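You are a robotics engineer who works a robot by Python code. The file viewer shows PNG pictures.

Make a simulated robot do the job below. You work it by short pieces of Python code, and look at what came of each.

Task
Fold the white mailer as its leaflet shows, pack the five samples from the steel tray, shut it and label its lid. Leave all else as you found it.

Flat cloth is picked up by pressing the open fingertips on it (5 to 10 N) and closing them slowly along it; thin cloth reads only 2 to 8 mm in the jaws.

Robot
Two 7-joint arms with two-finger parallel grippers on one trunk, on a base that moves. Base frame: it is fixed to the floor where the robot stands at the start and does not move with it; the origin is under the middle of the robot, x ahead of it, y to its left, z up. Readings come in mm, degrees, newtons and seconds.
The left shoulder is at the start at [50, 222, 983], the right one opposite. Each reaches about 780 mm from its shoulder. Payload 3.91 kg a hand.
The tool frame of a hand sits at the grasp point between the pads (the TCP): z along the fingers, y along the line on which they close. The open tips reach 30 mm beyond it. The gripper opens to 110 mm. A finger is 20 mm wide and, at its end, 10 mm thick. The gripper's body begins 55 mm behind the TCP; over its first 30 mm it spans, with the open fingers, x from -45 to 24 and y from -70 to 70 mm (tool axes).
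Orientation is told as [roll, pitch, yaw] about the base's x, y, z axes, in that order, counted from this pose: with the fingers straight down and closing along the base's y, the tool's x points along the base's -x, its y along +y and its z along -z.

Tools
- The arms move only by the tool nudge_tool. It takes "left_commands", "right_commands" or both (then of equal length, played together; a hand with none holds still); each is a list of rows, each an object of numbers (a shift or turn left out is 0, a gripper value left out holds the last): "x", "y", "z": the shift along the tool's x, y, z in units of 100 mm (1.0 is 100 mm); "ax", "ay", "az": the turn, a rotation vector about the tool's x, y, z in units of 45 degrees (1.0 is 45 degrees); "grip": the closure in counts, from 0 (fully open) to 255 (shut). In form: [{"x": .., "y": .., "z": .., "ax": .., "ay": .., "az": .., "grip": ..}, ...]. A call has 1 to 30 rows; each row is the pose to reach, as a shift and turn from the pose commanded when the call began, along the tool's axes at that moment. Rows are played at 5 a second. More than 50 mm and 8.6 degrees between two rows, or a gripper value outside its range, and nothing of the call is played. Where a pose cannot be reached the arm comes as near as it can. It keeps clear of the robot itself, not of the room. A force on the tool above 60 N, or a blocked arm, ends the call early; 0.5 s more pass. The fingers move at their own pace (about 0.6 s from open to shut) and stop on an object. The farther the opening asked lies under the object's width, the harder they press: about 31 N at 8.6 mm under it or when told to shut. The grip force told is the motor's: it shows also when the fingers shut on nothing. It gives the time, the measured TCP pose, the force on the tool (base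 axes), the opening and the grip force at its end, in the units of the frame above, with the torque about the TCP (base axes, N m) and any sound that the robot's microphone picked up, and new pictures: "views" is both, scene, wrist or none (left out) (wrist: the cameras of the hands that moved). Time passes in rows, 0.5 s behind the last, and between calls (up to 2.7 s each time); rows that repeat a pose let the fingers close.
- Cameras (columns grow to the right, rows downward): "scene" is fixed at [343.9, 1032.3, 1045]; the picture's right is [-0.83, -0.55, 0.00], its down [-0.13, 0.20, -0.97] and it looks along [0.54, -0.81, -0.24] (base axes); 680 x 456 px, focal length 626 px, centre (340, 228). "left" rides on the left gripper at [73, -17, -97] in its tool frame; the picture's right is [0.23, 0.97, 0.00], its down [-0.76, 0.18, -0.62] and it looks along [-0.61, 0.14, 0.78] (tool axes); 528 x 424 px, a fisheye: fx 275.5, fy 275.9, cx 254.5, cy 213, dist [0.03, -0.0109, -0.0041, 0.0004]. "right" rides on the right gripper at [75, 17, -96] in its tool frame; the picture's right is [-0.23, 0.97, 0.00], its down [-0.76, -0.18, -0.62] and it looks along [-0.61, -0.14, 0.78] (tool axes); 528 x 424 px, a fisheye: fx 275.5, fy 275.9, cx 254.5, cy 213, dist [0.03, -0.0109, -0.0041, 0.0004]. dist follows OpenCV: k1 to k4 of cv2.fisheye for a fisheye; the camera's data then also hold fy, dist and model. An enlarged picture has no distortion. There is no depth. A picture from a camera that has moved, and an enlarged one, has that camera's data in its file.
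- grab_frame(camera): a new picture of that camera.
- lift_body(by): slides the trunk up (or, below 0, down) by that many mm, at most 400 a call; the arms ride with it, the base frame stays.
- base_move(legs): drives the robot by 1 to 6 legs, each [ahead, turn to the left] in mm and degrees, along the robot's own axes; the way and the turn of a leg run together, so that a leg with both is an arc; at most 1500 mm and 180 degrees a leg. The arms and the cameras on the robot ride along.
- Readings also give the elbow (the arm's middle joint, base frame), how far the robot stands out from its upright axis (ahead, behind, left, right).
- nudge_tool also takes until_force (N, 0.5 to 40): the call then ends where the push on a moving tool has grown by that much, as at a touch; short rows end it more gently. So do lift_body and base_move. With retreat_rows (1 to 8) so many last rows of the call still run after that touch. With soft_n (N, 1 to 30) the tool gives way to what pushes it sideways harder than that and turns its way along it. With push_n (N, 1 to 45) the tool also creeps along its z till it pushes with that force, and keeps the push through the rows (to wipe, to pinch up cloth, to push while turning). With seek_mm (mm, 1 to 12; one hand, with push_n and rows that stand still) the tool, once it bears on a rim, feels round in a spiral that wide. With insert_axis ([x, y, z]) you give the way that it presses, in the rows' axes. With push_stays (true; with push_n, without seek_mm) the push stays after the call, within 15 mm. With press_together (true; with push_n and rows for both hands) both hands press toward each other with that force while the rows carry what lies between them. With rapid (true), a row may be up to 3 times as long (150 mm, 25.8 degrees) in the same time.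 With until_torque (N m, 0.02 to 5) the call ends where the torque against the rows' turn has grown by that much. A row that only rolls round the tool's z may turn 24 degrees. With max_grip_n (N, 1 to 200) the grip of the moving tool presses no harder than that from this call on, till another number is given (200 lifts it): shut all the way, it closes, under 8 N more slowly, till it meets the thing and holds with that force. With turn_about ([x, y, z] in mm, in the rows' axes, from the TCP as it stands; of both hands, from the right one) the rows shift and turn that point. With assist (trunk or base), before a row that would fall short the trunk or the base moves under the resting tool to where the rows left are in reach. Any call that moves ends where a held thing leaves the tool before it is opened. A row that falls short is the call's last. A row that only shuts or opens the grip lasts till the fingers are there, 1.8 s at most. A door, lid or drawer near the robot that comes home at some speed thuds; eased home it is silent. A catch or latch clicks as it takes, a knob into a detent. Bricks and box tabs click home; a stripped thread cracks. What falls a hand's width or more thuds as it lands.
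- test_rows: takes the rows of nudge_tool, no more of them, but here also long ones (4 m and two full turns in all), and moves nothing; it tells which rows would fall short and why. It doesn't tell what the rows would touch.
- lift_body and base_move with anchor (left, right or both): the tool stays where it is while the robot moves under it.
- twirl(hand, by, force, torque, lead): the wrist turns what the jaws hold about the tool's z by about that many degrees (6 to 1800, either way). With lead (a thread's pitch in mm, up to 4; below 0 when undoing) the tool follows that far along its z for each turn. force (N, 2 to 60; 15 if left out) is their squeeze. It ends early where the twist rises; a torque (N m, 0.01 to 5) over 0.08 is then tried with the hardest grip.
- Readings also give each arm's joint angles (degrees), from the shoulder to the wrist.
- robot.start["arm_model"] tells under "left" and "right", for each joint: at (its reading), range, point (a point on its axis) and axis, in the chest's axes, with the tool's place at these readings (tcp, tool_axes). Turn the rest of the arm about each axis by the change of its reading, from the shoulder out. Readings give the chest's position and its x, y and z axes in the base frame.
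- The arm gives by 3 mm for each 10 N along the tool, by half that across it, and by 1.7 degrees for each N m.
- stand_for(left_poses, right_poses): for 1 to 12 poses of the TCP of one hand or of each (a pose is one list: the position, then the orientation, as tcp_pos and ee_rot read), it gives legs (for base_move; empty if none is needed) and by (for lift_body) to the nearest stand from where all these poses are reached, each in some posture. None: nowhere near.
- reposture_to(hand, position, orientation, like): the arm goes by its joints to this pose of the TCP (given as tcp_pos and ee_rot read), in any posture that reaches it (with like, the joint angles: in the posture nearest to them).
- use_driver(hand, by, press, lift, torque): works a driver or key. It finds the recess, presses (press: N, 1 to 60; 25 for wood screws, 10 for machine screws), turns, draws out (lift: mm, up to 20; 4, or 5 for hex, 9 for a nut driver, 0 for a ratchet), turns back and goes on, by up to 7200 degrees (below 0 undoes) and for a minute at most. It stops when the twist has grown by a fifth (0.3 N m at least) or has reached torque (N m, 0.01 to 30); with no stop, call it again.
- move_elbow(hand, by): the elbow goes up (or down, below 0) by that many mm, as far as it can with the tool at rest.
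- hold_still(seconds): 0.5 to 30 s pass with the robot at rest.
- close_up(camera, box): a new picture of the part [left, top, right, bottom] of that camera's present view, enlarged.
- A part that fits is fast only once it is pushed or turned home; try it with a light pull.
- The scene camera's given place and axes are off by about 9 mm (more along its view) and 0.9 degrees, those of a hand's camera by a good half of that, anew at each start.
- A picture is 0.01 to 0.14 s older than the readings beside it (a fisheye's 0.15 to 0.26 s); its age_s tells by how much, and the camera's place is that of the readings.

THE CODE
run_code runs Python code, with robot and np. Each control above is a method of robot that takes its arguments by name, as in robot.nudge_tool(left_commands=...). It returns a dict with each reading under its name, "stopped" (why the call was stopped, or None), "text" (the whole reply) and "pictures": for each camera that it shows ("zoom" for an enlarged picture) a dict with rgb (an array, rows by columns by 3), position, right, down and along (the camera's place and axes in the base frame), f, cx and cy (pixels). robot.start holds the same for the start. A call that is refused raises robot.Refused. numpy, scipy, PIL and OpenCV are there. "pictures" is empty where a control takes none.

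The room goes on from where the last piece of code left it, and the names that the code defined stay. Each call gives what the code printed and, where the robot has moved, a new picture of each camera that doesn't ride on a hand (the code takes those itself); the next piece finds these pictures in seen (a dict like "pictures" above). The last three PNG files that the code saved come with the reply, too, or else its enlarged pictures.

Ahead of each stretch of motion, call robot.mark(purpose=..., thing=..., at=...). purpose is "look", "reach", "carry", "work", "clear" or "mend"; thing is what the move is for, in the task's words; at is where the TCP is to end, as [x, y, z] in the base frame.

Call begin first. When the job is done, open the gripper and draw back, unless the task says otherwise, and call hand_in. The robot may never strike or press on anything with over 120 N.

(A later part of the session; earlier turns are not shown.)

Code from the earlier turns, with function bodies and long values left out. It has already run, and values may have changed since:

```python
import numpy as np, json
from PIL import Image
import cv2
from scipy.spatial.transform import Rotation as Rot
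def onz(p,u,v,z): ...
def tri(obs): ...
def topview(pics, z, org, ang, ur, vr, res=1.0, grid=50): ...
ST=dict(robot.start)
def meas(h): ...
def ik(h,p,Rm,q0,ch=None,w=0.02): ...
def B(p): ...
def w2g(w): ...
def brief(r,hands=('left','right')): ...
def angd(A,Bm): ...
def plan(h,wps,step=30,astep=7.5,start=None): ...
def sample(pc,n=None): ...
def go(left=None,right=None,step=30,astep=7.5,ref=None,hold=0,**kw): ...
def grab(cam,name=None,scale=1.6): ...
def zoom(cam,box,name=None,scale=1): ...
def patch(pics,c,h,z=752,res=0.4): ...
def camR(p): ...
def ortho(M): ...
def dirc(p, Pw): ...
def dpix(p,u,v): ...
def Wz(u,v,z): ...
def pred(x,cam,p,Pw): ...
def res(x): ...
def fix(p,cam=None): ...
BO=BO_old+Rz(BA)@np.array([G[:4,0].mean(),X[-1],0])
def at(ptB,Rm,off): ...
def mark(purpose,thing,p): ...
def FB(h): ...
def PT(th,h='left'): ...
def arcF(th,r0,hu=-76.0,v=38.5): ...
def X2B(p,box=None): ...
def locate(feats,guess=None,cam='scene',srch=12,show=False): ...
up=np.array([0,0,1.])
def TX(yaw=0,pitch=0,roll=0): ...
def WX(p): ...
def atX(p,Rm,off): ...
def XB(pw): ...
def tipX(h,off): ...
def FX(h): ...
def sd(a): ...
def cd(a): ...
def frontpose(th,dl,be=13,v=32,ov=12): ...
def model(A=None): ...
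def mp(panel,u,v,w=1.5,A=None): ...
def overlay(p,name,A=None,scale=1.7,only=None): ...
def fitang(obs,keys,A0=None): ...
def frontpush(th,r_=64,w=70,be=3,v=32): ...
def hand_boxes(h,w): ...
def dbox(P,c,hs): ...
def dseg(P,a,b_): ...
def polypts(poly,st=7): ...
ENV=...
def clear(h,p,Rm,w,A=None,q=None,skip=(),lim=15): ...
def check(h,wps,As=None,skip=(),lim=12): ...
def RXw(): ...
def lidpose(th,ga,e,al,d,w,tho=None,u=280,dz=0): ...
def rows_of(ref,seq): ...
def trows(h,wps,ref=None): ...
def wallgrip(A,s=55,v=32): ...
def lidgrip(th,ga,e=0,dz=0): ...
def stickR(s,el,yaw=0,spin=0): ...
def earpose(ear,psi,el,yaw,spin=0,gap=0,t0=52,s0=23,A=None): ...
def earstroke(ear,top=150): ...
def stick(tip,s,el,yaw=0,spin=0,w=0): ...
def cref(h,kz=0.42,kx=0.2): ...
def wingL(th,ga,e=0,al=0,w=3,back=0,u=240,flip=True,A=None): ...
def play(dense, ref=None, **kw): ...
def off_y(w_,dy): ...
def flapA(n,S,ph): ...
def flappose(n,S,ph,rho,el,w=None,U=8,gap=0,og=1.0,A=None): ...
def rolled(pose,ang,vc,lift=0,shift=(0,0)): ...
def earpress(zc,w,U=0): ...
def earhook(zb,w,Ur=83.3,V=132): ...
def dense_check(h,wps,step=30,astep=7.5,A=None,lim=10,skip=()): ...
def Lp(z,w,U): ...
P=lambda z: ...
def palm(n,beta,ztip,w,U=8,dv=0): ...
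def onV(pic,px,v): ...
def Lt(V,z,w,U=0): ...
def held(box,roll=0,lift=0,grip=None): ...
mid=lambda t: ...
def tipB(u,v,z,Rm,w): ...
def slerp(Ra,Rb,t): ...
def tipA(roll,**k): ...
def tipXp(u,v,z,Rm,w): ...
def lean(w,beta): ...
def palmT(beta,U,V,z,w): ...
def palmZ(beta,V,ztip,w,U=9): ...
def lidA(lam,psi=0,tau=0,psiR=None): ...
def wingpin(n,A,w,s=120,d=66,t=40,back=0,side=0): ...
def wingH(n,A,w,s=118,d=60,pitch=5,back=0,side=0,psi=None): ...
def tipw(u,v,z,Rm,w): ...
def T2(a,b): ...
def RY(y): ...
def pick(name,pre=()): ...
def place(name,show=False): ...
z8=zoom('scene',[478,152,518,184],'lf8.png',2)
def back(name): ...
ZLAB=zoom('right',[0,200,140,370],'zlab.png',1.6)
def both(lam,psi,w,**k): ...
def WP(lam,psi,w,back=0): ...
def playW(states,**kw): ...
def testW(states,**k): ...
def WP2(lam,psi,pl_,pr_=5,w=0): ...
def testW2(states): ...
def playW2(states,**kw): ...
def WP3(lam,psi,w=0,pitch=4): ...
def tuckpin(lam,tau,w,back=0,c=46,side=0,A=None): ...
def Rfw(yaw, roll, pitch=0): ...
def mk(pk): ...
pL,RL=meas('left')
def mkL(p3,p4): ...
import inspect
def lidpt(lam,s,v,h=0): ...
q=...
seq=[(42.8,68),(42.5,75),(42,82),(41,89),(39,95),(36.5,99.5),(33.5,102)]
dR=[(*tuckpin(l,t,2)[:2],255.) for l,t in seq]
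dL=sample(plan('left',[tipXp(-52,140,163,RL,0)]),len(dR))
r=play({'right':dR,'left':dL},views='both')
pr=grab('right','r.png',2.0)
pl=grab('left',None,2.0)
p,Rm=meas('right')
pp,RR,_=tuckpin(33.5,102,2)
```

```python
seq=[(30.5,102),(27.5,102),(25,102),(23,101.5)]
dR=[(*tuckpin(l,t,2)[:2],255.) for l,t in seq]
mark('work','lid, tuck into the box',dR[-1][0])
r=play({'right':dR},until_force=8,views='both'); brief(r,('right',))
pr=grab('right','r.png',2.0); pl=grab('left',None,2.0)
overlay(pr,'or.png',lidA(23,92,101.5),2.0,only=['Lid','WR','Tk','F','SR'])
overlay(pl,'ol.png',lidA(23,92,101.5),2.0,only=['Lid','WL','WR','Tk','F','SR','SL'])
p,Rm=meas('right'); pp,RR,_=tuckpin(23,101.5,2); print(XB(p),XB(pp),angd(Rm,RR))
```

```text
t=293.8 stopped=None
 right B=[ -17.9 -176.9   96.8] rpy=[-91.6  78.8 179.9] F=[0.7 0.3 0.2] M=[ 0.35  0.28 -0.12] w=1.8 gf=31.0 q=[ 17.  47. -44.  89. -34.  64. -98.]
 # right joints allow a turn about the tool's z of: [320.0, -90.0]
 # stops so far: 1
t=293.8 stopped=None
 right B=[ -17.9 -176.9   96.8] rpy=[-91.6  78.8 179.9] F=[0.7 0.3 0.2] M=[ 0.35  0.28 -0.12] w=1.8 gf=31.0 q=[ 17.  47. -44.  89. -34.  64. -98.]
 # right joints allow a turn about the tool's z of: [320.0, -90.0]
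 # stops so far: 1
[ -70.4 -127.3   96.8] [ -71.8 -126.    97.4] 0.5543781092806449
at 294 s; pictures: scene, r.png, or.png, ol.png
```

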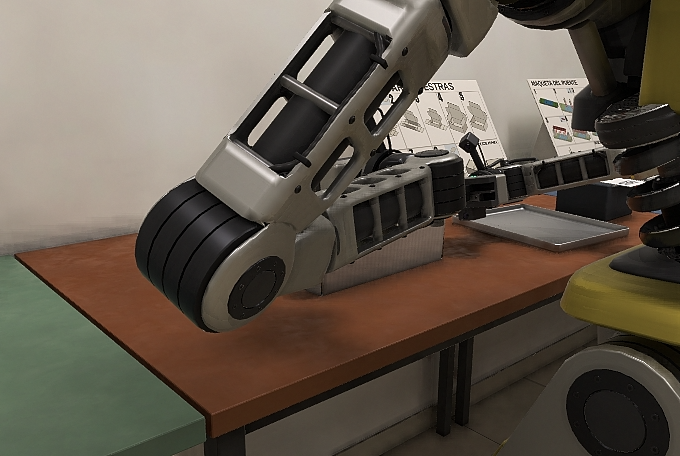

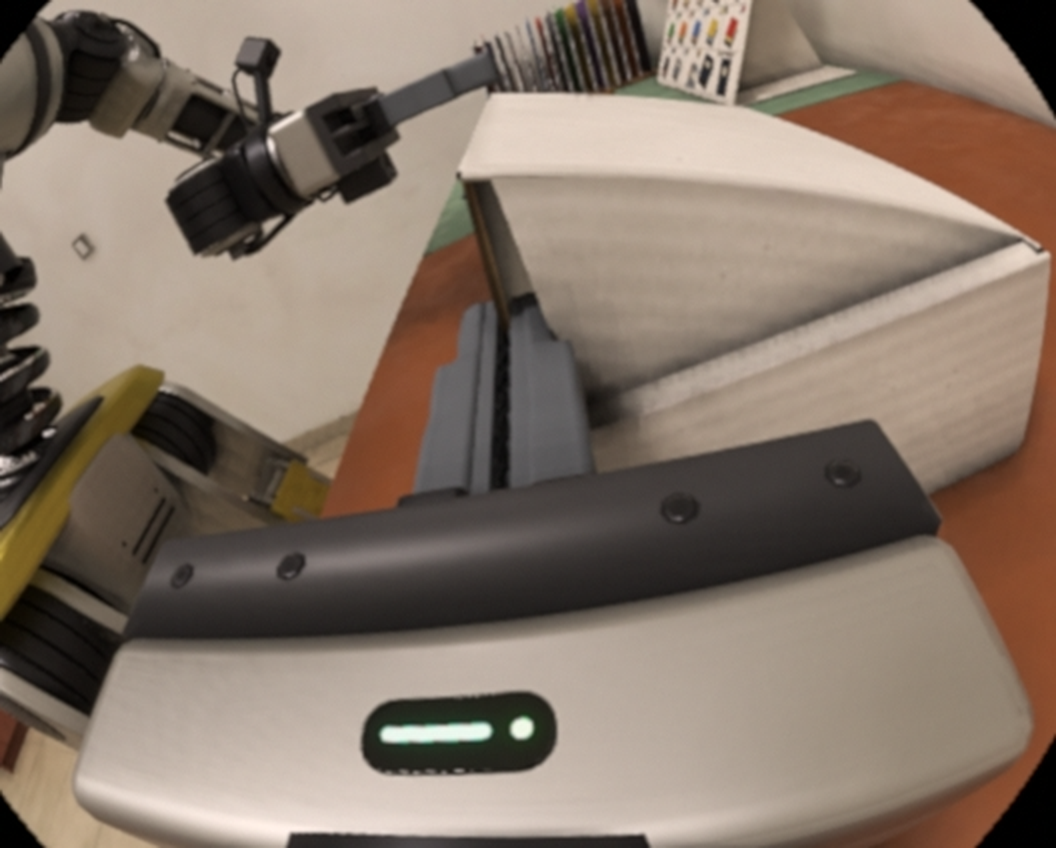

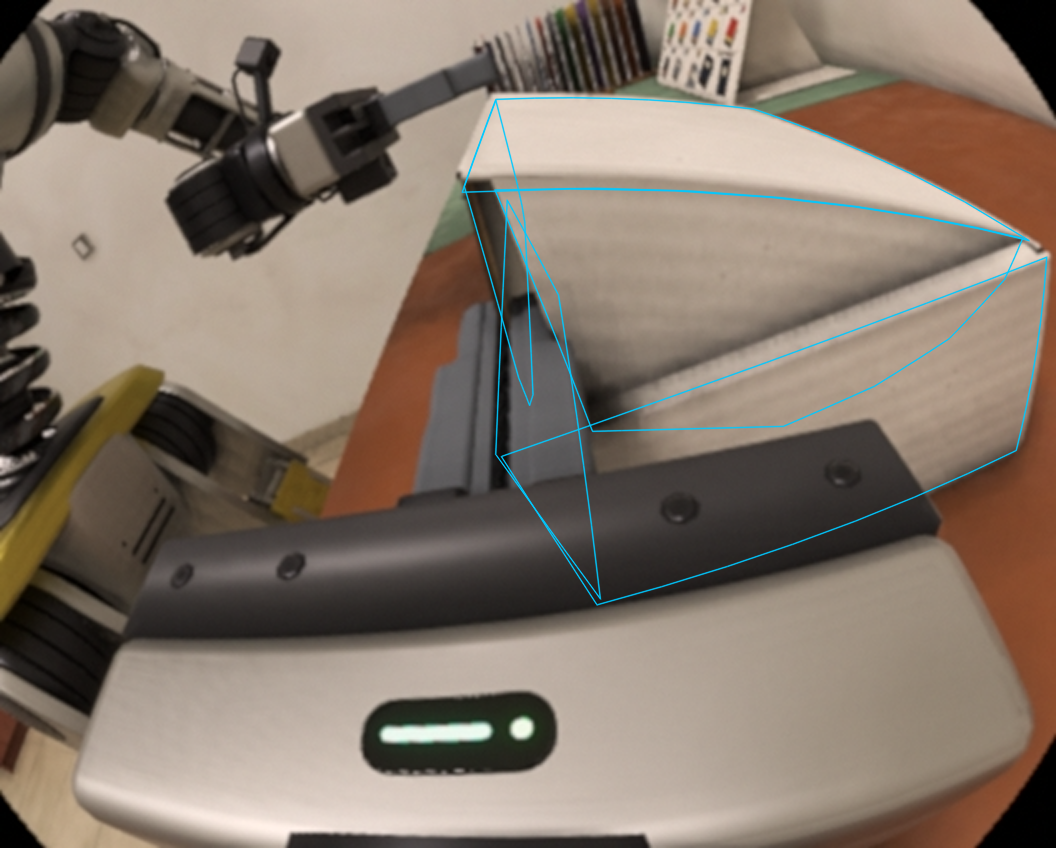

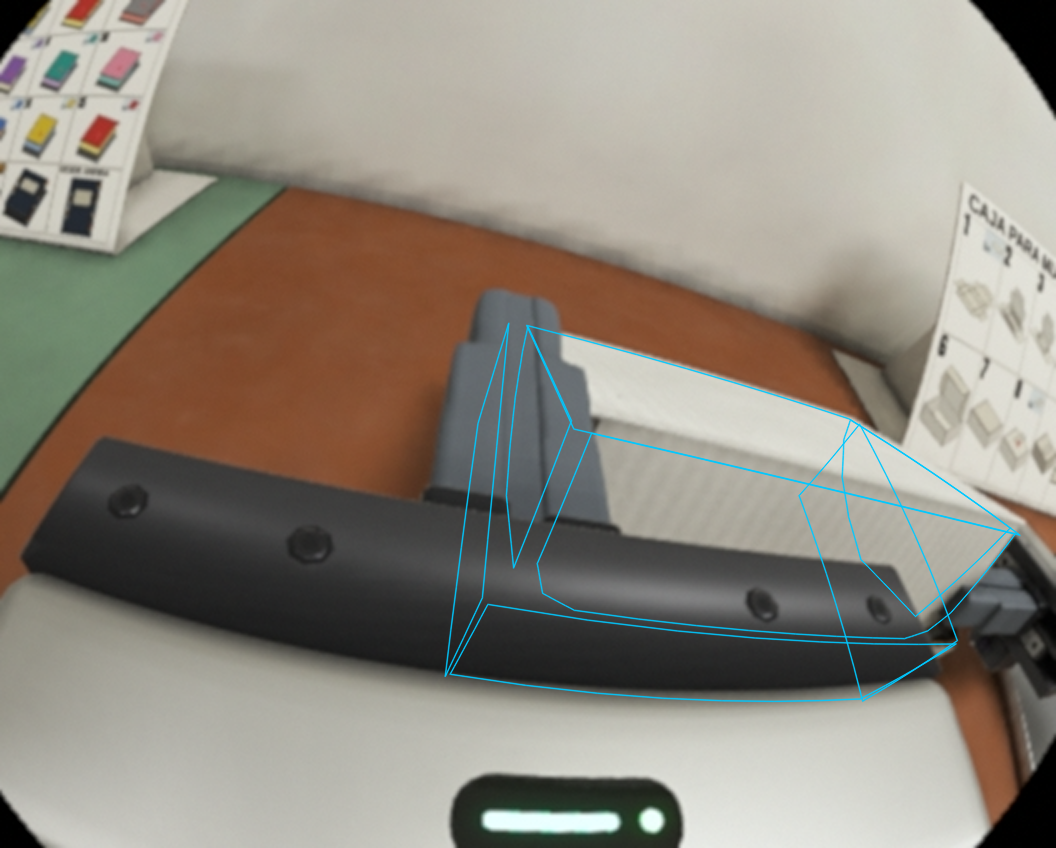

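```python
w1=[tipXp(-47,108,164,RL,0),tipXp(-43,70,161,RL,0)]
print(trows('left',w1+[tipXp(-43,66,148,RL,0),tipXp(-54,66,88,RL,0)]))
mark('reach','lid of the mailer',tipXp(-43,66,153,RL,0)[0])
r=go(left=w1); 
r=go(left=[tipXp(-43,66,148,RL,0)],step=4,until_force=2.5,views='both'); brief(r)
print(tipX('left',[0,0,30]))
grab('left','l.png',2.0); grab('right','r.png',2.0)
```

```text
every row is in reach
t=294.8 stopped=None
 left B=[-25.2  19.6 163.9] rpy=[  20.6   85.5 -156.6] F=[-0.3  0.6 -0.1] M=[0.02 0.01 0.02] w=0.0 gf=22.1 q=[ 15.  28. -77. 128. 116.  87.  78.]
 # left joints allow a turn about the tool's z of: [270.0, -90.0]
 # stops so far: 1
t=296.1 stopped=stopped in row 4 (left hand): the force on the tool changed by as much as was asked; the commanded pose now lies on the row's line, as far along as the tool got
 left B=[-24.7  17.6 156.6] rpy=[  19.7   85.6 -157.4] F=[-0.1  0.2  0.3] M=[-0.01  0.01  0.04] w=0.0 gf=22.3 q=[ 15.  28. -77. 127. 116.  86.  79.]
 # left joints allow a turn about the tool's z of: [270.0, -90.0]
 # stops so far: 1
 # stopped in row 4 (left hand): the force on the tool changed by as much as was asked; the commanded pose now lies on the row's line, as far along as the tool got
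t=296.1 stopped=stopped in row 4 (left hand): the force on the tool changed by as much as was asked; the commanded pose now lies on the row's line, as far along as the tool got
 left B=[-24.7  17.6 156.6] rpy=[  19.7   85.6 -157.4] F=[-0.1  0.2  0.3] M=[-0.01  0.01  0.04] w=0.0 gf=22.3 q=[ 15.  28. -77. 127. 116.  86.  79.]
 right B=[ -18.2 -177.    96.4] rpy=[ -91.2   78.3 -179.7] F=[ 0.6  1.  -0.2] M=[ 0.01  0.19 -0.01] w=1.8 gf=31.3 q=[ 17.  47. -44.  89. -34.  64. -97.]
 # left joints allow a turn about the tool's z of: [270.0, -90.0]
 # stops so far: 1
 # stopped in row 4 (left hand): the force on the tool changed by as much as was asked; the commanded pose now lies on the row's line, as far along as the tool got
[-43.4  68.2 154.4]
at 296 s; pictures: scene, l.png, r.png
```

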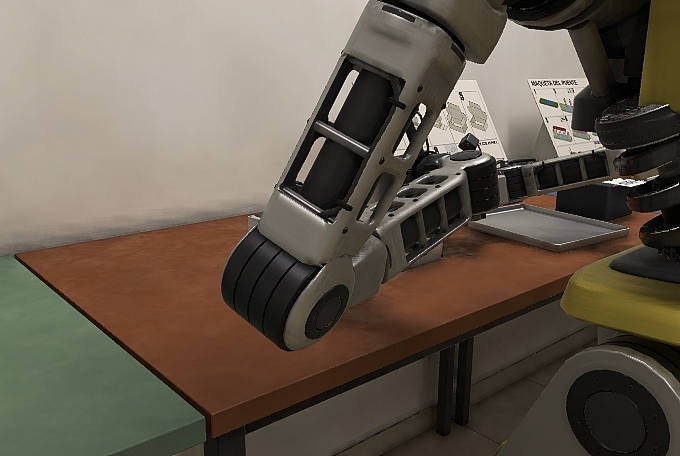

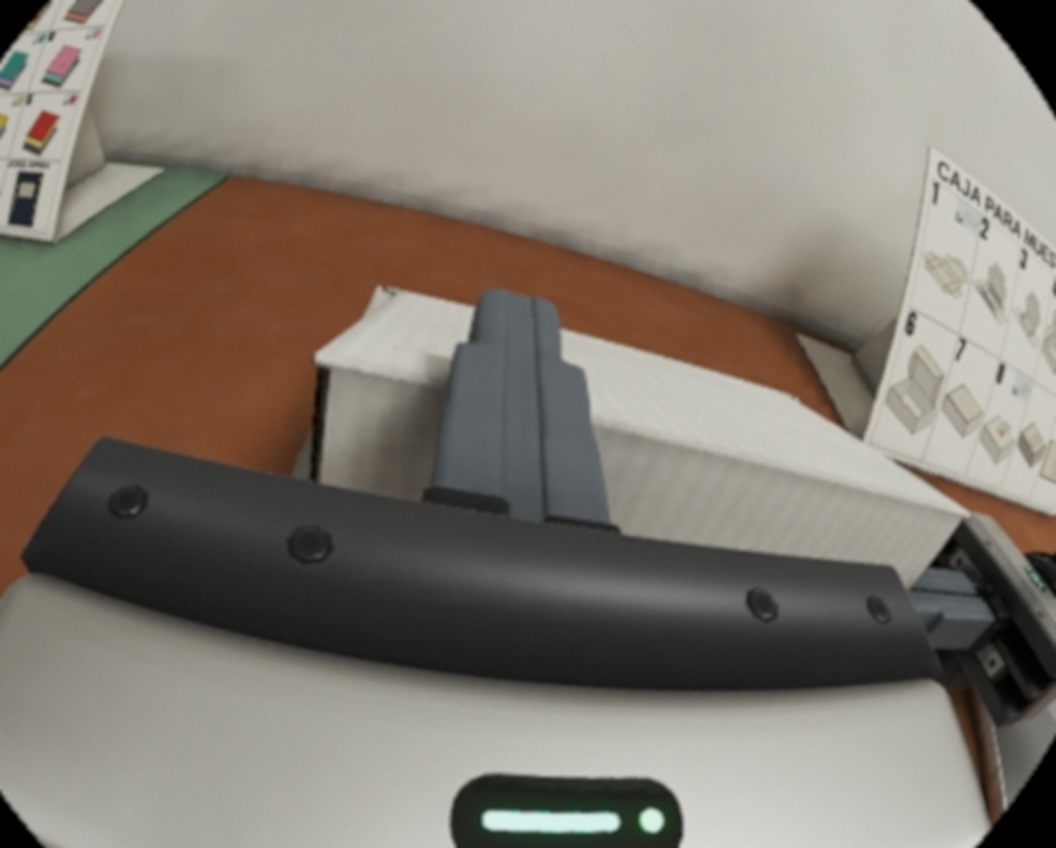

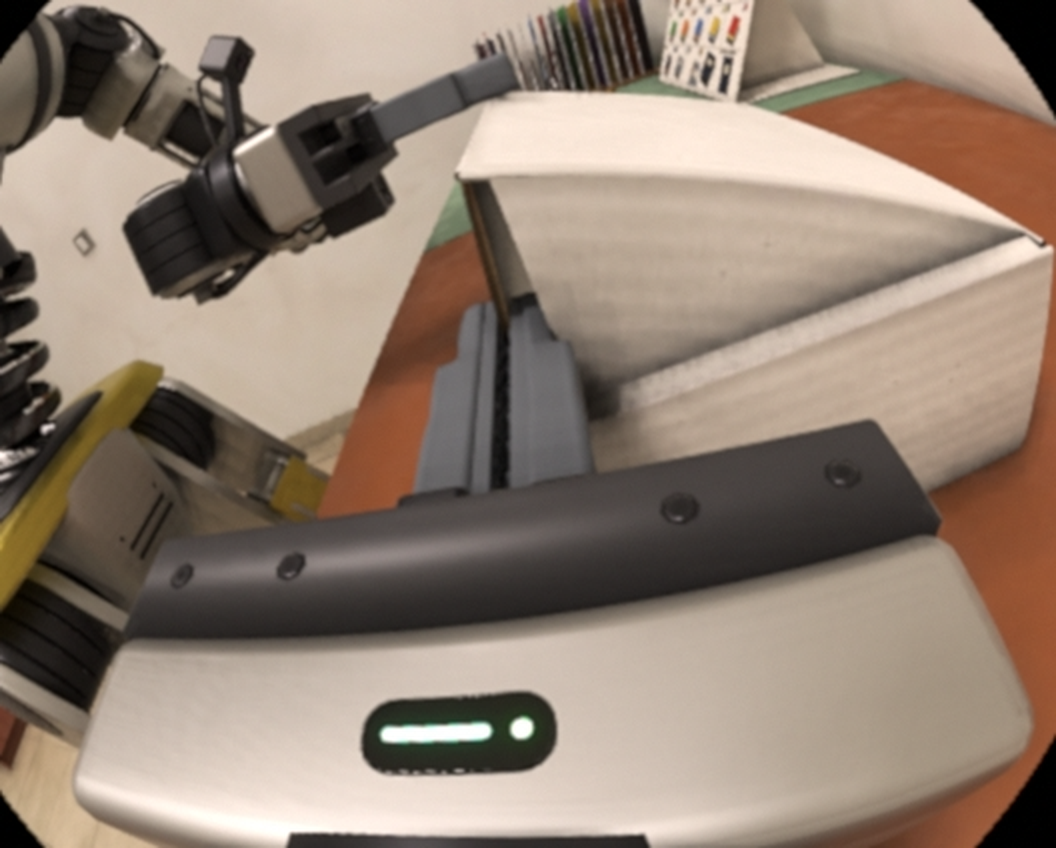

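```python
p,Rm=meas('right'); hp=WX([-62,-126,144]); ax=RXw()@np.array([0,1.,0])
Q=Rot.from_rotvec(ax*np.radians(4.5)).as_matrix()
p1=hp+Q@(p-hp); R1=Q@Rm; print(XB(p),XB(p1))
assert XB(p1)[0]<XB(p)[0]
g8=w2g(8)
dR=[(p1,R1,255.),(p1,R1,255.),(p1,R1,g8),(p1-ax*14+up*0.5,R1,g8),(p1-ax*38+up*2,R1,g8),(p1-ax*62+up*10,R1,g8)]
mark('clear','tuck of the lid',dR[-1][0])
r=play({'right':dR},views='both'); brief(r)
pr=grab('right','r.png',2.0); grab('left','l.png',2.0)
overlay(pr,'or.png',lidA(23.5,92,97.5),2.0,only=['Lid','WR','Tk','F','SR'])
```

```text
[ -70.6 -127.4   96.4] [ -74.3 -127.4   97.2]
t=297.8 stopped=None
 right B=[ -20.6 -239.3  109. ] rpy=[ -90.5   74.  -179. ] F=[-0.6 -0.9 -0.4] M=[-0.01 -0.01 -0.02] w=7.5 gf=0.0 q=[ 15.  54. -41.  87. -29.  72. -95.]
 # right joints allow a turn about the tool's z of: [310.0, -100.0]
 # stops so far: 1
t=297.8 stopped=None
 left B=[-24.7  17.7 156.9] rpy=[  20.1   85.5 -157. ] F=[ 0.2 -1.   1.1] M=[-0.   -0.02 -0.05] w=0.0 gf=22.9 q=[ 15.  28. -77. 127. 116.  86.  79.]
 right B=[ -20.6 -239.3  109. ] rpy=[ -90.5   74.  -179. ] F=[-0.6 -0.9 -0.4] M=[-0.01 -0.01 -0.02] w=7.5 gf=0.0 q=[ 15.  54. -41.  87. -29.  72. -95.]
 # right joints allow a turn about the tool's z of: [310.0, -100.0]
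 # stops so far: 1
at 298 s; pictures: scene, r.png, l.png, or.png
```

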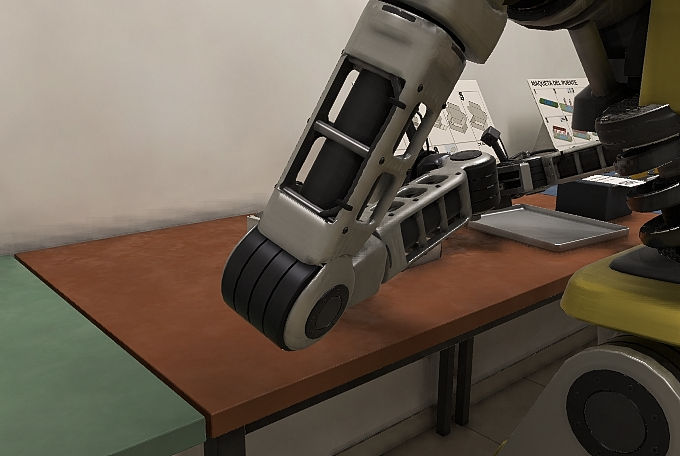

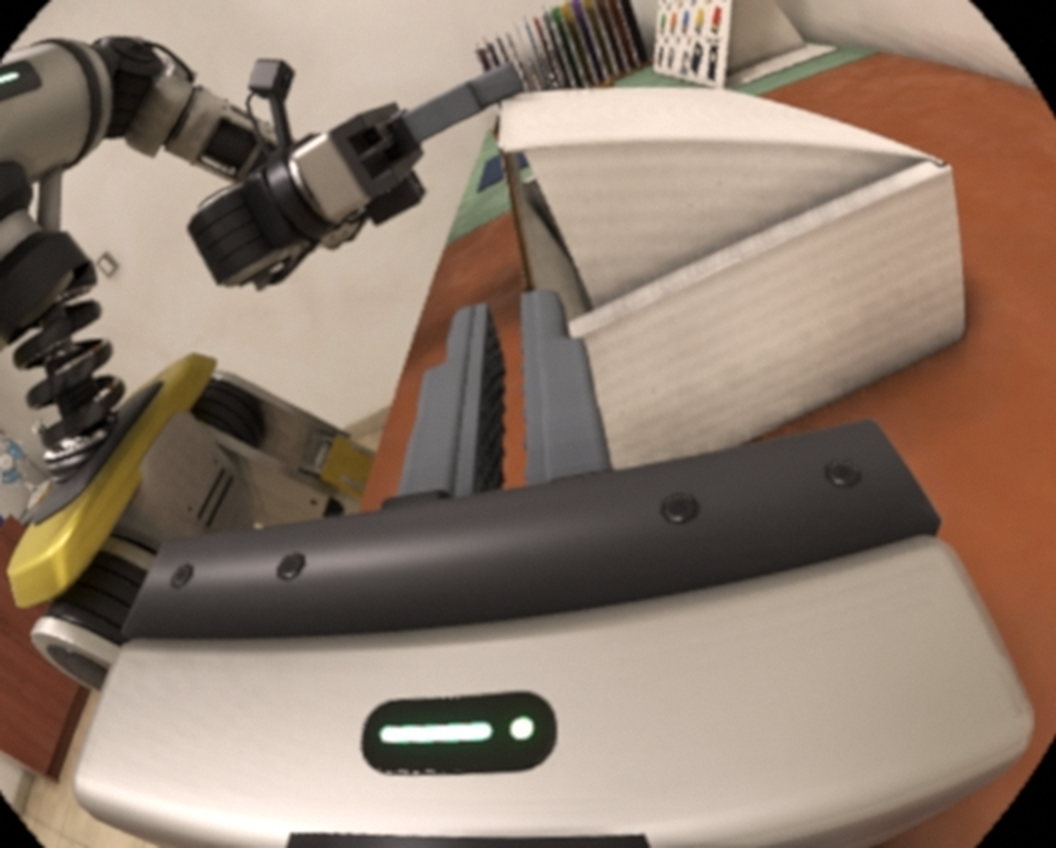

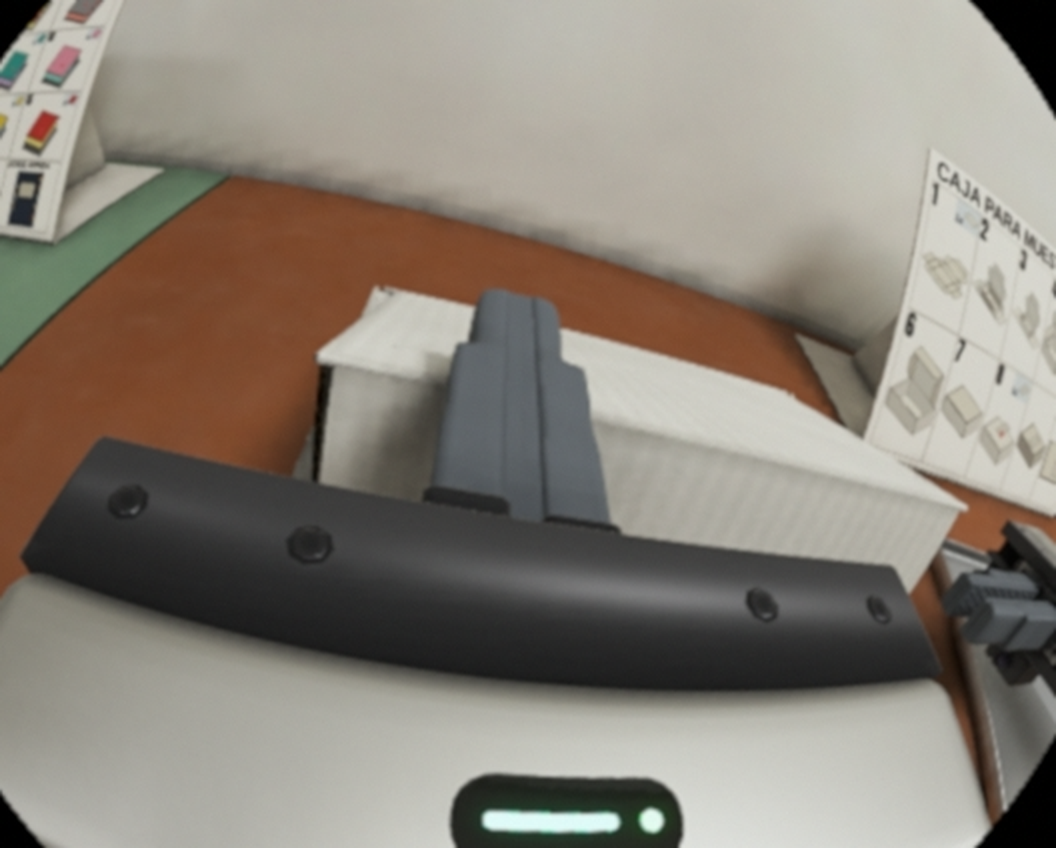

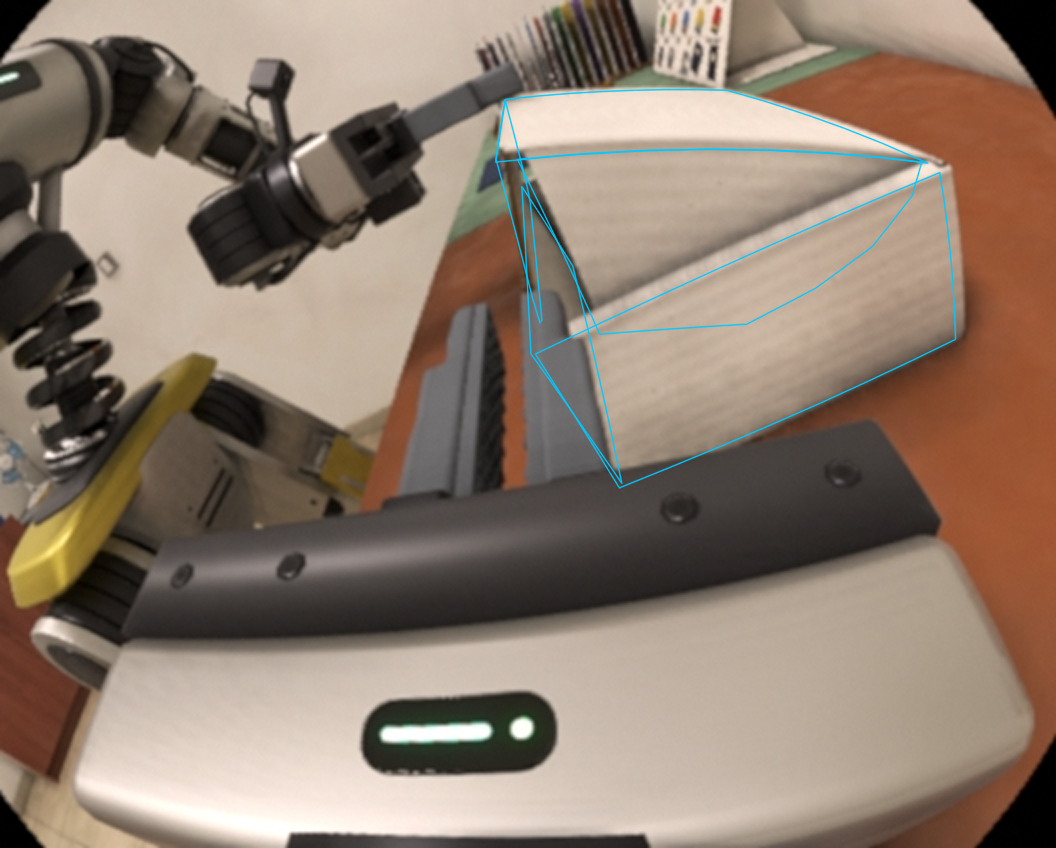

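```python
tL=tipX('left',[0,0,30]); print(tL)
def edge(l): return np.array([85.4-160.8*np.cos(np.radians(l)),0,79.6+160.8*np.sin(np.radians(l))])
wps=[tipXp(*(tL+edge(l)-edge(23.7)),RL,0) for l in (20,16,12,8,4,1,-1,-2.5)]
print(XB(wps[-1][0]+RL[:,2]*30))
mark('work','lid of the mailer, shut it',wps[-2][0])
r=play({'left':[(p,Rm,255.) for p,Rm,w in wps]},until_force=12,views='both'); brief(r)
print(tipX('left',[0,0,30]))
pr=grab('right','r.png',2.0); grab('left','l.png',2.0)
overlay(pr,'or.png',lidA(0,92,93),2.0,only=['Lid','F','SR'])
```

```text
[-43.4  68.3 154.7]
[-56.8  68.3  83. ]
t=301.1 stopped=None
 left B=[-39.1  17.7  90.1] rpy=[  33.5   85.8 -143.5] F=[-2.2  1.1 11.9] M=[ 0.07 -0.06  0.04] w=0.0 gf=22.3 q=[ 11.  28. -80. 115. 109.  84.  93.]
 # left joints allow a turn about the tool's z of: [280.0, -30.0]
 # stops so far: 1
t=301.1 stopped=None
 left B=[-39.1  17.7  90.1] rpy=[  33.5   85.8 -143.5] F=[-2.2  1.1 11.9] M=[ 0.07 -0.06  0.04] w=0.0 gf=22.3 q=[ 11.  28. -80. 115. 109.  84.  93.]
 right B=[ -22.7 -239.   107.6] rpy=[ -90.8   74.2 -179.3] F=[0.1 0.2 0. ] M=[-0.01 -0.   -0.01] w=7.5 gf=0.0 q=[ 15.  54. -41.  87. -29.  72. -95.]
 # left joints allow a turn about the tool's z of: [280.0, -30.0]
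 # stops so far: 1
[-57.8  68.6  88.3]
at 301 s; pictures: scene, r.png, l.png, or.png
```

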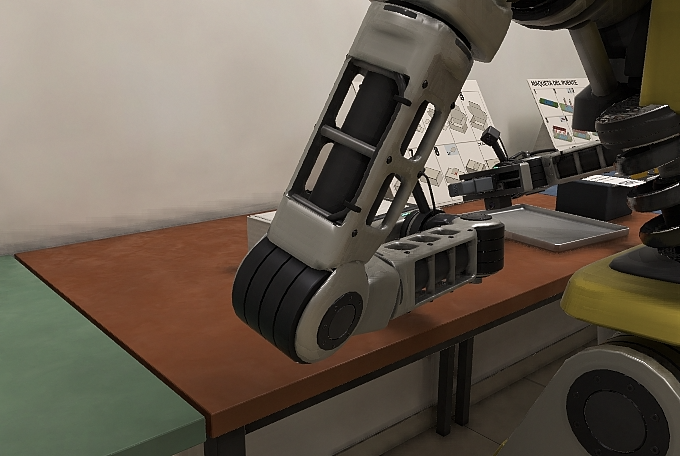

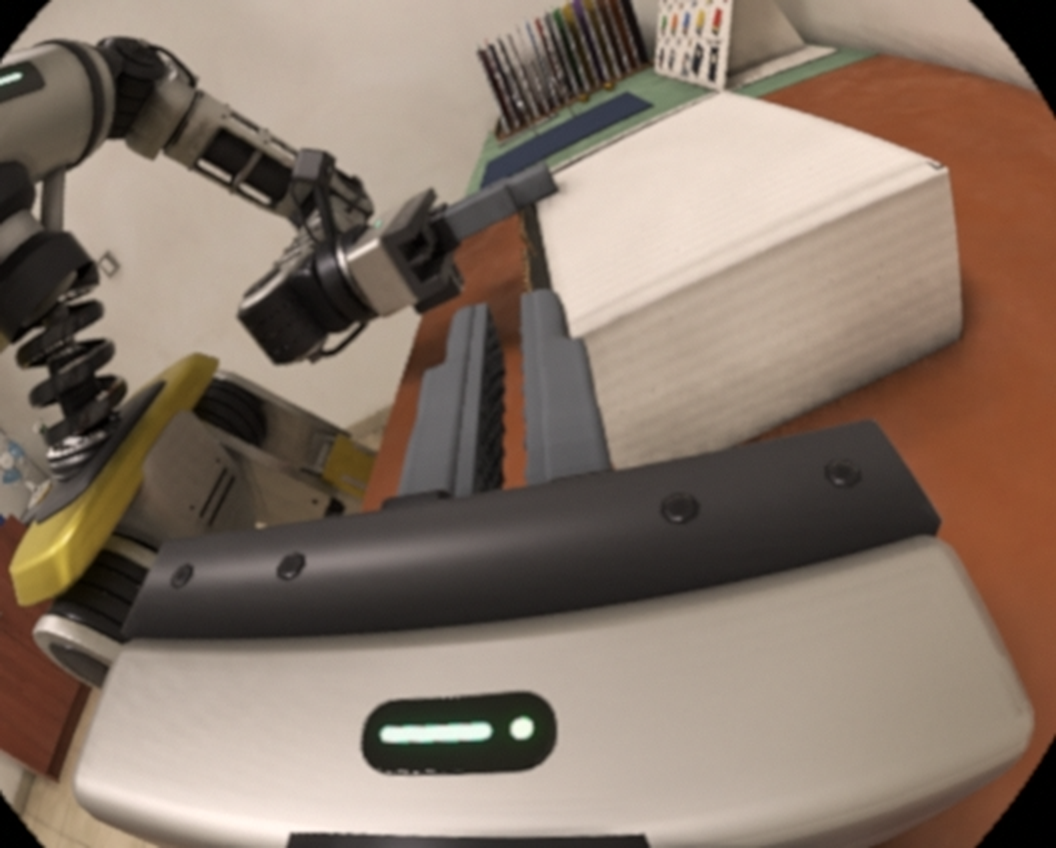

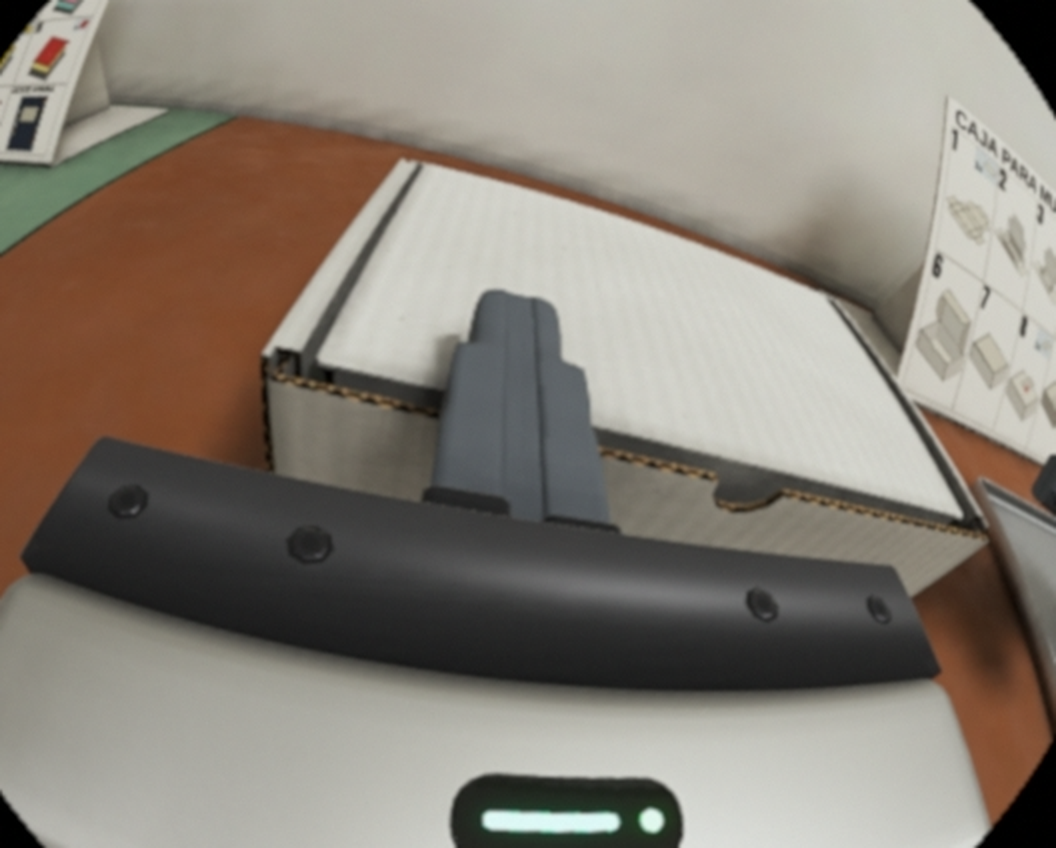

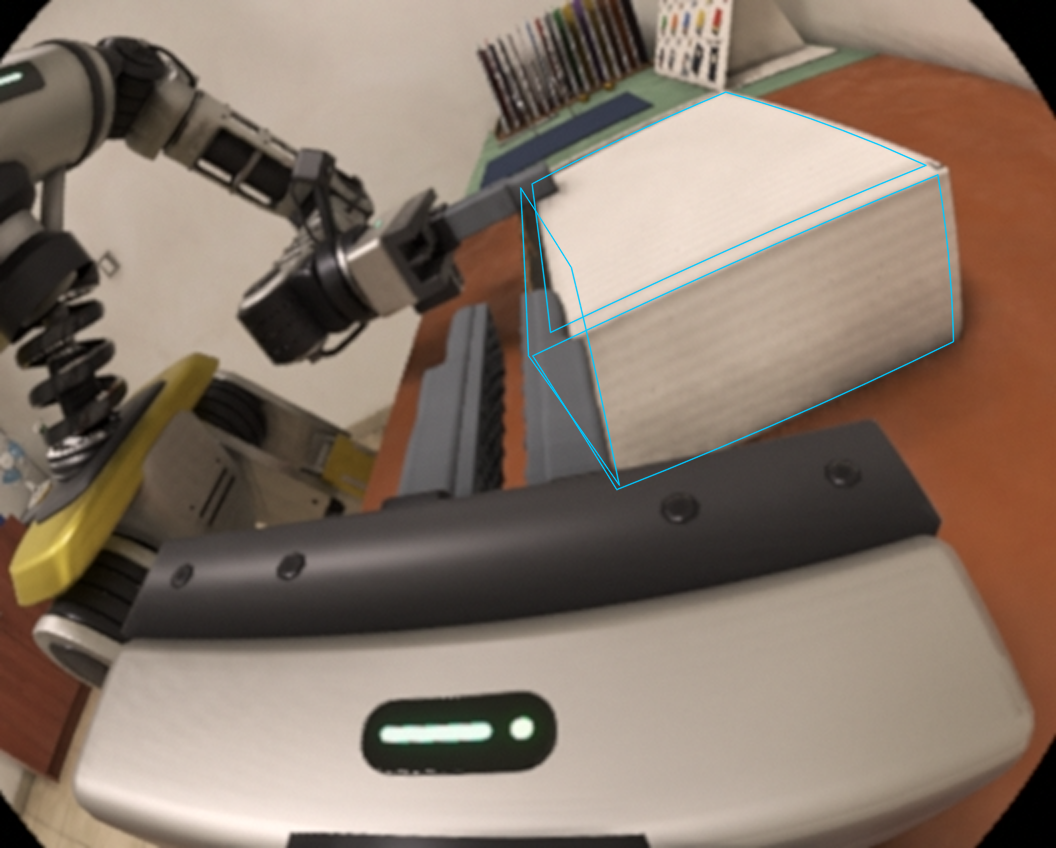

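```python
zs=zoom('scene',[550,160,670,230],'zs.png',1.5)
print(ZLAB.keys(), ZLAB['rgb'].shape, ZLAB.get('scale'), B(np.array(ZLAB['position'])))
Image.fromarray(cv2.resize(ZLAB['rgb'],None,fx=1.6,fy=1.6,interpolation=cv2.INTER_CUBIC)).save('zl.png')
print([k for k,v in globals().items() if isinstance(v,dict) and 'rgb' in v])
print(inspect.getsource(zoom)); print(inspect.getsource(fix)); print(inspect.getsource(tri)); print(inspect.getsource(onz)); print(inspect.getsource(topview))
```

```text
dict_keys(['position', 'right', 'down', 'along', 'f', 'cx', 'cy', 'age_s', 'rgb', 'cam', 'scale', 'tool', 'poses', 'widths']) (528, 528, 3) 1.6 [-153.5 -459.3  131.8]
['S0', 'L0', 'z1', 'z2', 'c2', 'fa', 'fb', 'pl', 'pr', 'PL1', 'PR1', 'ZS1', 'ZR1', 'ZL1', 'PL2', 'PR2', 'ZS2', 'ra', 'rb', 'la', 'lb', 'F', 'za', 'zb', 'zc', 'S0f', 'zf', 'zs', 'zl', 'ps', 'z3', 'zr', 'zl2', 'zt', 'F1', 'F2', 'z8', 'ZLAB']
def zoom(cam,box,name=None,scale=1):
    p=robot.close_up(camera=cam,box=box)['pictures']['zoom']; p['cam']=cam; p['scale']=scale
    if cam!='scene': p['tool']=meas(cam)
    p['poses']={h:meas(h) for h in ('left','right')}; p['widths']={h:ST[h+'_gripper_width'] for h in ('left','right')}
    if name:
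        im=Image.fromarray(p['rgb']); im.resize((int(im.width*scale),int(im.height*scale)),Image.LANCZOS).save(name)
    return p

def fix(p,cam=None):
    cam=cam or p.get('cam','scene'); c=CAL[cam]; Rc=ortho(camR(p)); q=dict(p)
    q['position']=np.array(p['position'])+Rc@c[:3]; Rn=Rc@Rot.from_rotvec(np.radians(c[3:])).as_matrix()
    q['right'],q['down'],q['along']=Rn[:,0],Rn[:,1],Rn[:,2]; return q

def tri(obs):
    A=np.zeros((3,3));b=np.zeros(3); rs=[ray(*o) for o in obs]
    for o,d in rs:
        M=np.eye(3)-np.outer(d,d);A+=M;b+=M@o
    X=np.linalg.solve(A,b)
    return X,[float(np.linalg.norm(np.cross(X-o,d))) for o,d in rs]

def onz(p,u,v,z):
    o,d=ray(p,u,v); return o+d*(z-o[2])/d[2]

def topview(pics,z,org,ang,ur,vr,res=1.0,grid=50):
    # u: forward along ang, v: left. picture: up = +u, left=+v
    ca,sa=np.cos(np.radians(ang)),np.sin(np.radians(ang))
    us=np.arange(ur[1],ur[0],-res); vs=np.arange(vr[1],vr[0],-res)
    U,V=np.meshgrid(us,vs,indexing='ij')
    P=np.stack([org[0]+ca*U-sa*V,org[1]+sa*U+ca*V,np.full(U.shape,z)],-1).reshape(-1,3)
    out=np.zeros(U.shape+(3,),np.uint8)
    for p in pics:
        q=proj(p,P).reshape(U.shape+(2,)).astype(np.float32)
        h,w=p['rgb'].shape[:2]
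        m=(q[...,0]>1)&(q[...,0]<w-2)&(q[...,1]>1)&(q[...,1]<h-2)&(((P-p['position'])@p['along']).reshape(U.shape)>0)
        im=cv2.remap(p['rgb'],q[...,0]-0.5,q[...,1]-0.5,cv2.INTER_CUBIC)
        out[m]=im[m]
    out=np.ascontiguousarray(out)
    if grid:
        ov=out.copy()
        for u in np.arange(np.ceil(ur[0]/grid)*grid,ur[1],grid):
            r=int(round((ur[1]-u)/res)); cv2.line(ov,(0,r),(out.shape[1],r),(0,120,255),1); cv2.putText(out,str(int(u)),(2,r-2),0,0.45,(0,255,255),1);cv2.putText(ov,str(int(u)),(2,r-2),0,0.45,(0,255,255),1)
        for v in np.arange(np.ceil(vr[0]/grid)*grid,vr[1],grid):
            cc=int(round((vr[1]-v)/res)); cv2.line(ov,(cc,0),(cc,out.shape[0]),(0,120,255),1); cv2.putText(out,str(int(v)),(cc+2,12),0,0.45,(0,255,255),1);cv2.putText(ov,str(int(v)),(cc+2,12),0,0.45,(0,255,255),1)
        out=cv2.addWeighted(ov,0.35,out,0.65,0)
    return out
at 301 s; pictures: zs.png, zl.png
```

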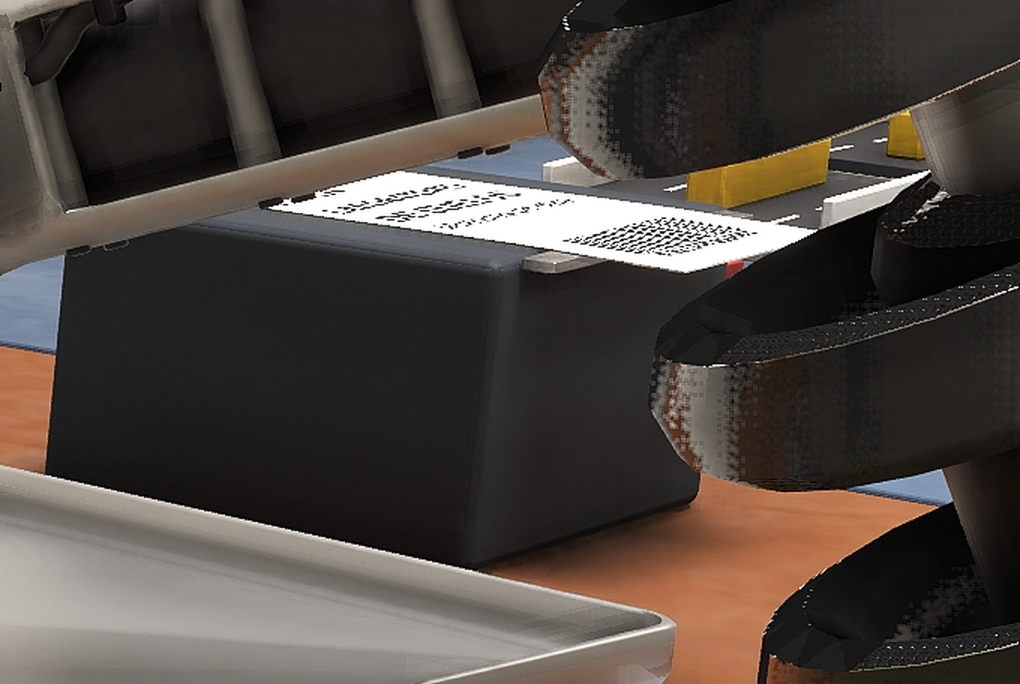

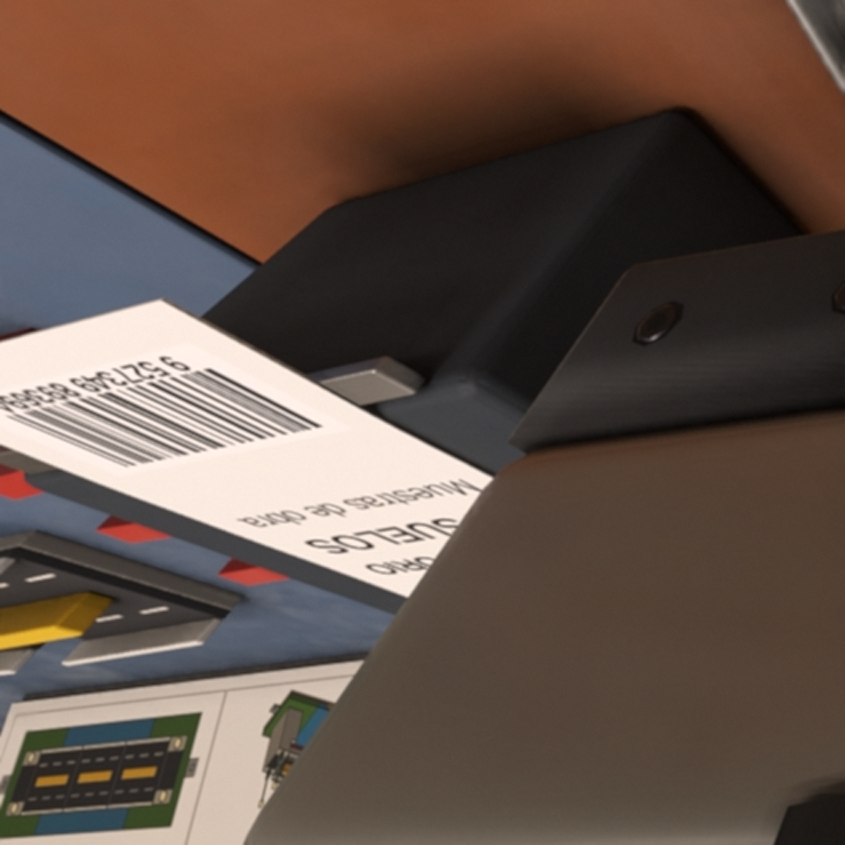

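```python
fs=fix(zs); fl=fix(ZLAB)
def T2(a,b):
    X,e=tri([(fs,a[0]/1.5,a[1]/1.5),(fl,b[0]/1.6,b[1]/1.6)]); return B(X),np.round(e,1)
c,e=T2((688,272),(162,299)); print('label FL',c,e)
print('lip FL',T2((548,264),(378,370)))
print('lip BL',T2((523,258),(415,393)))
print('box top FL',T2((500,268),(463,385)))
print('box bottom FL',T2((475,568),(682,108)))
zw=c[2]+BO[2]
for nm,f_,px,s in (('left edge scene',fs,(272,207),1.5),('left edge R',fl,(492,476),1.6),('front edge scene',fs,(812,228),1.5),('front edge R',fl,(0,341),1.6),('right edge R',fl,(0,445),1.6),('right edge R2',fl,(408,597),1.6),('far right scene',fs,(390,170),1.5)):
    print(nm,B(onz(f_,px[0]/s,px[1]/s,zw)))
print('bottom FR',B(onz(fs,698/1.5,500/1.5,BO[2])),B(onz(fl,335/1.6,205/1.6,BO[2])),'bottom BL',B(onz(fs,47/1.5,474/1.5,BO[2])))
Image.fromarray(cv2.resize(z8['rgb'],None,fx=1.6,fy=1.6,interpolation=cv2.INTER_CUBIC)).save('z8.png')
```

```text
label FL [-105.7 -635.7   74.3] [0.1 0.1]
lip FL (array([ -80.1, -623.3,   73.9]), array([0.8, 0.8]))
lip BL (array([ -73.2, -624.1,   74.2]), array([0.3, 0.3]))
box top FL (array([ -70.5, -618.7,   72.1]), array([0.1, 0.1]))
box bottom FL (array([ -74.4, -612.6,    2.8]), array([0.8, 0.8]))
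left edge scene [  -0.9 -642.5   74.3]
left edge R [ -45.  -638.    74.3]
front edge scene [ -98.  -715.4   74.3]
front edge R [-105.9 -673.2   74.3]
right edge R [ -83.2 -716.3   74.3]
right edge R2 [   1.4 -716.4   74.3]
far right scene [   8.2 -717.    74.3]
bottom FR [ -70.3 -735.7    0. ] [ -72.3 -732.3    0. ] bottom BL [  48.9 -637.3    0. ]
at 301 s; pictures: z8.png
```

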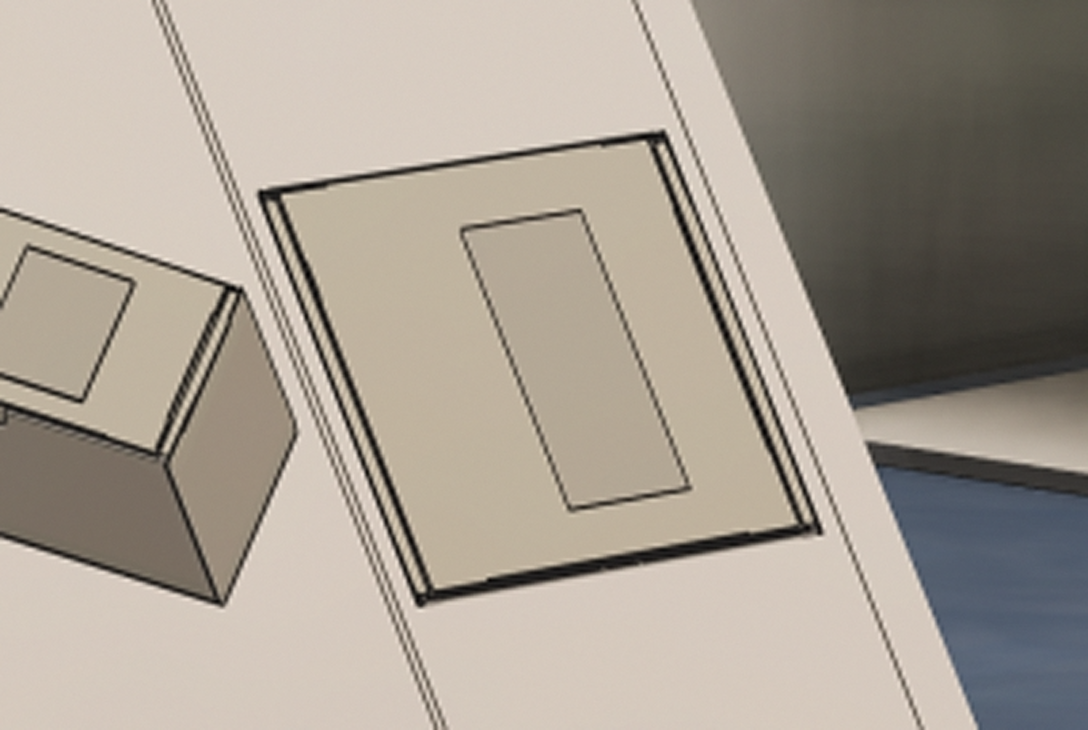

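```python
print(list(ENV))
tL=tipX('left',[0,0,30])
for yaw,pit in [(0,60),(-30,60),(-60,60),(0,88),(-45,88),(-90,88),(-45,45),(-70,40)]:
    wps=[tipXp(*(tL+[3,0,22]),RL,0),tipXp(0,45,130,Rfw(yaw*.4,0,pit*.4),0),tipXp(45,10,135,Rfw(yaw,0,pit),0),tipXp(45,-20,84,Rfw(yaw,0,pit),0),tipXp(-50,-20,84,Rfw(yaw,0,pit),0),tipXp(-50,10,84,Rfw(yaw,0,pit),0)]
    d=sample(plan('left',wps,35,8.4))
    print(yaw,pit,len(d),trows('left',d)[:330])
```

```text
['leaflet', 'tray', 'printer']
0 60 13 left hand would fall short: row 7, 8, 9, 10, 11, 12, 13 (row 7: the arm would meet the robot's body; short by 5.0 mm and 3.0 degrees; another posture of the arm reaches the last pose; with assist the robot looks for a place from which the rows are in reach)
-30 60 14 left hand would fall short: row 5, 6, 7, 8, 9, 10, 11, 12, 13, 14 (row 5: the arm would meet the robot's body; short by 5.0 mm and 3.0 degrees; another posture of the arm reaches the last pose; with assist the robot looks for a place from which the rows are in reach)
-60 60 16 left hand would fall short: row 5, 6, 7, 8, 9, 10, 11, 12, 13, 14, 15, 16 (row 5: joint 5 at its end (1 is at the shoulder); short by 7.0 mm and 4.0 degrees; another posture of the arm reaches the last pose; with assist the robot looks for a place from which the rows are in reach)
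0 88 16 left hand would fall short: row 7, 8, 9, 10, 11, 12, 13, 14, 15, 16 (row 7: the arm would meet the robot's body; short by 5.0 mm and 3.0 degrees; another posture of the arm reaches the last pose; with assist the robot looks for a place from which the rows are in reach)
-45 88 18 left hand would fall short: row 5, 6, 7, 8, 9, 10, 11, 12, 13, 14, 15, 16, 17, 18 (row 5: joint 5 at its end (1 is at the shoulder); short by 8.0 mm and 4.0 degrees; another posture of the arm reaches the last pose; with assist the robot looks for a place from which the rows are in reach)
-90 88 21 left hand would fall short: row 5, 6, 7, 8, 9, 10, 11, 12, 13, 14, 15, 16, 17, 18, 19, 20, 21 (row 5: joint 5 at its end (1 is at the shoulder); short by 4.0 mm and 2.0 degrees; another posture of the arm reaches the last pose; with assist the robot looks for a place from which the rows are in reach)
-45 45 14 left hand would fall short: row 5, 6, 7, 8, 9, 10, 11, 12, 13, 14 (row 5: joint 5 at its end (1 is at the shoulder); short by 5.0 mm and 3.0 degrees; another posture of the arm reaches the last pose; with assist the robot looks for a place from which the rows are in reach)
-70 40 16 every row is in reach
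at 301 s; pictures: scene
```

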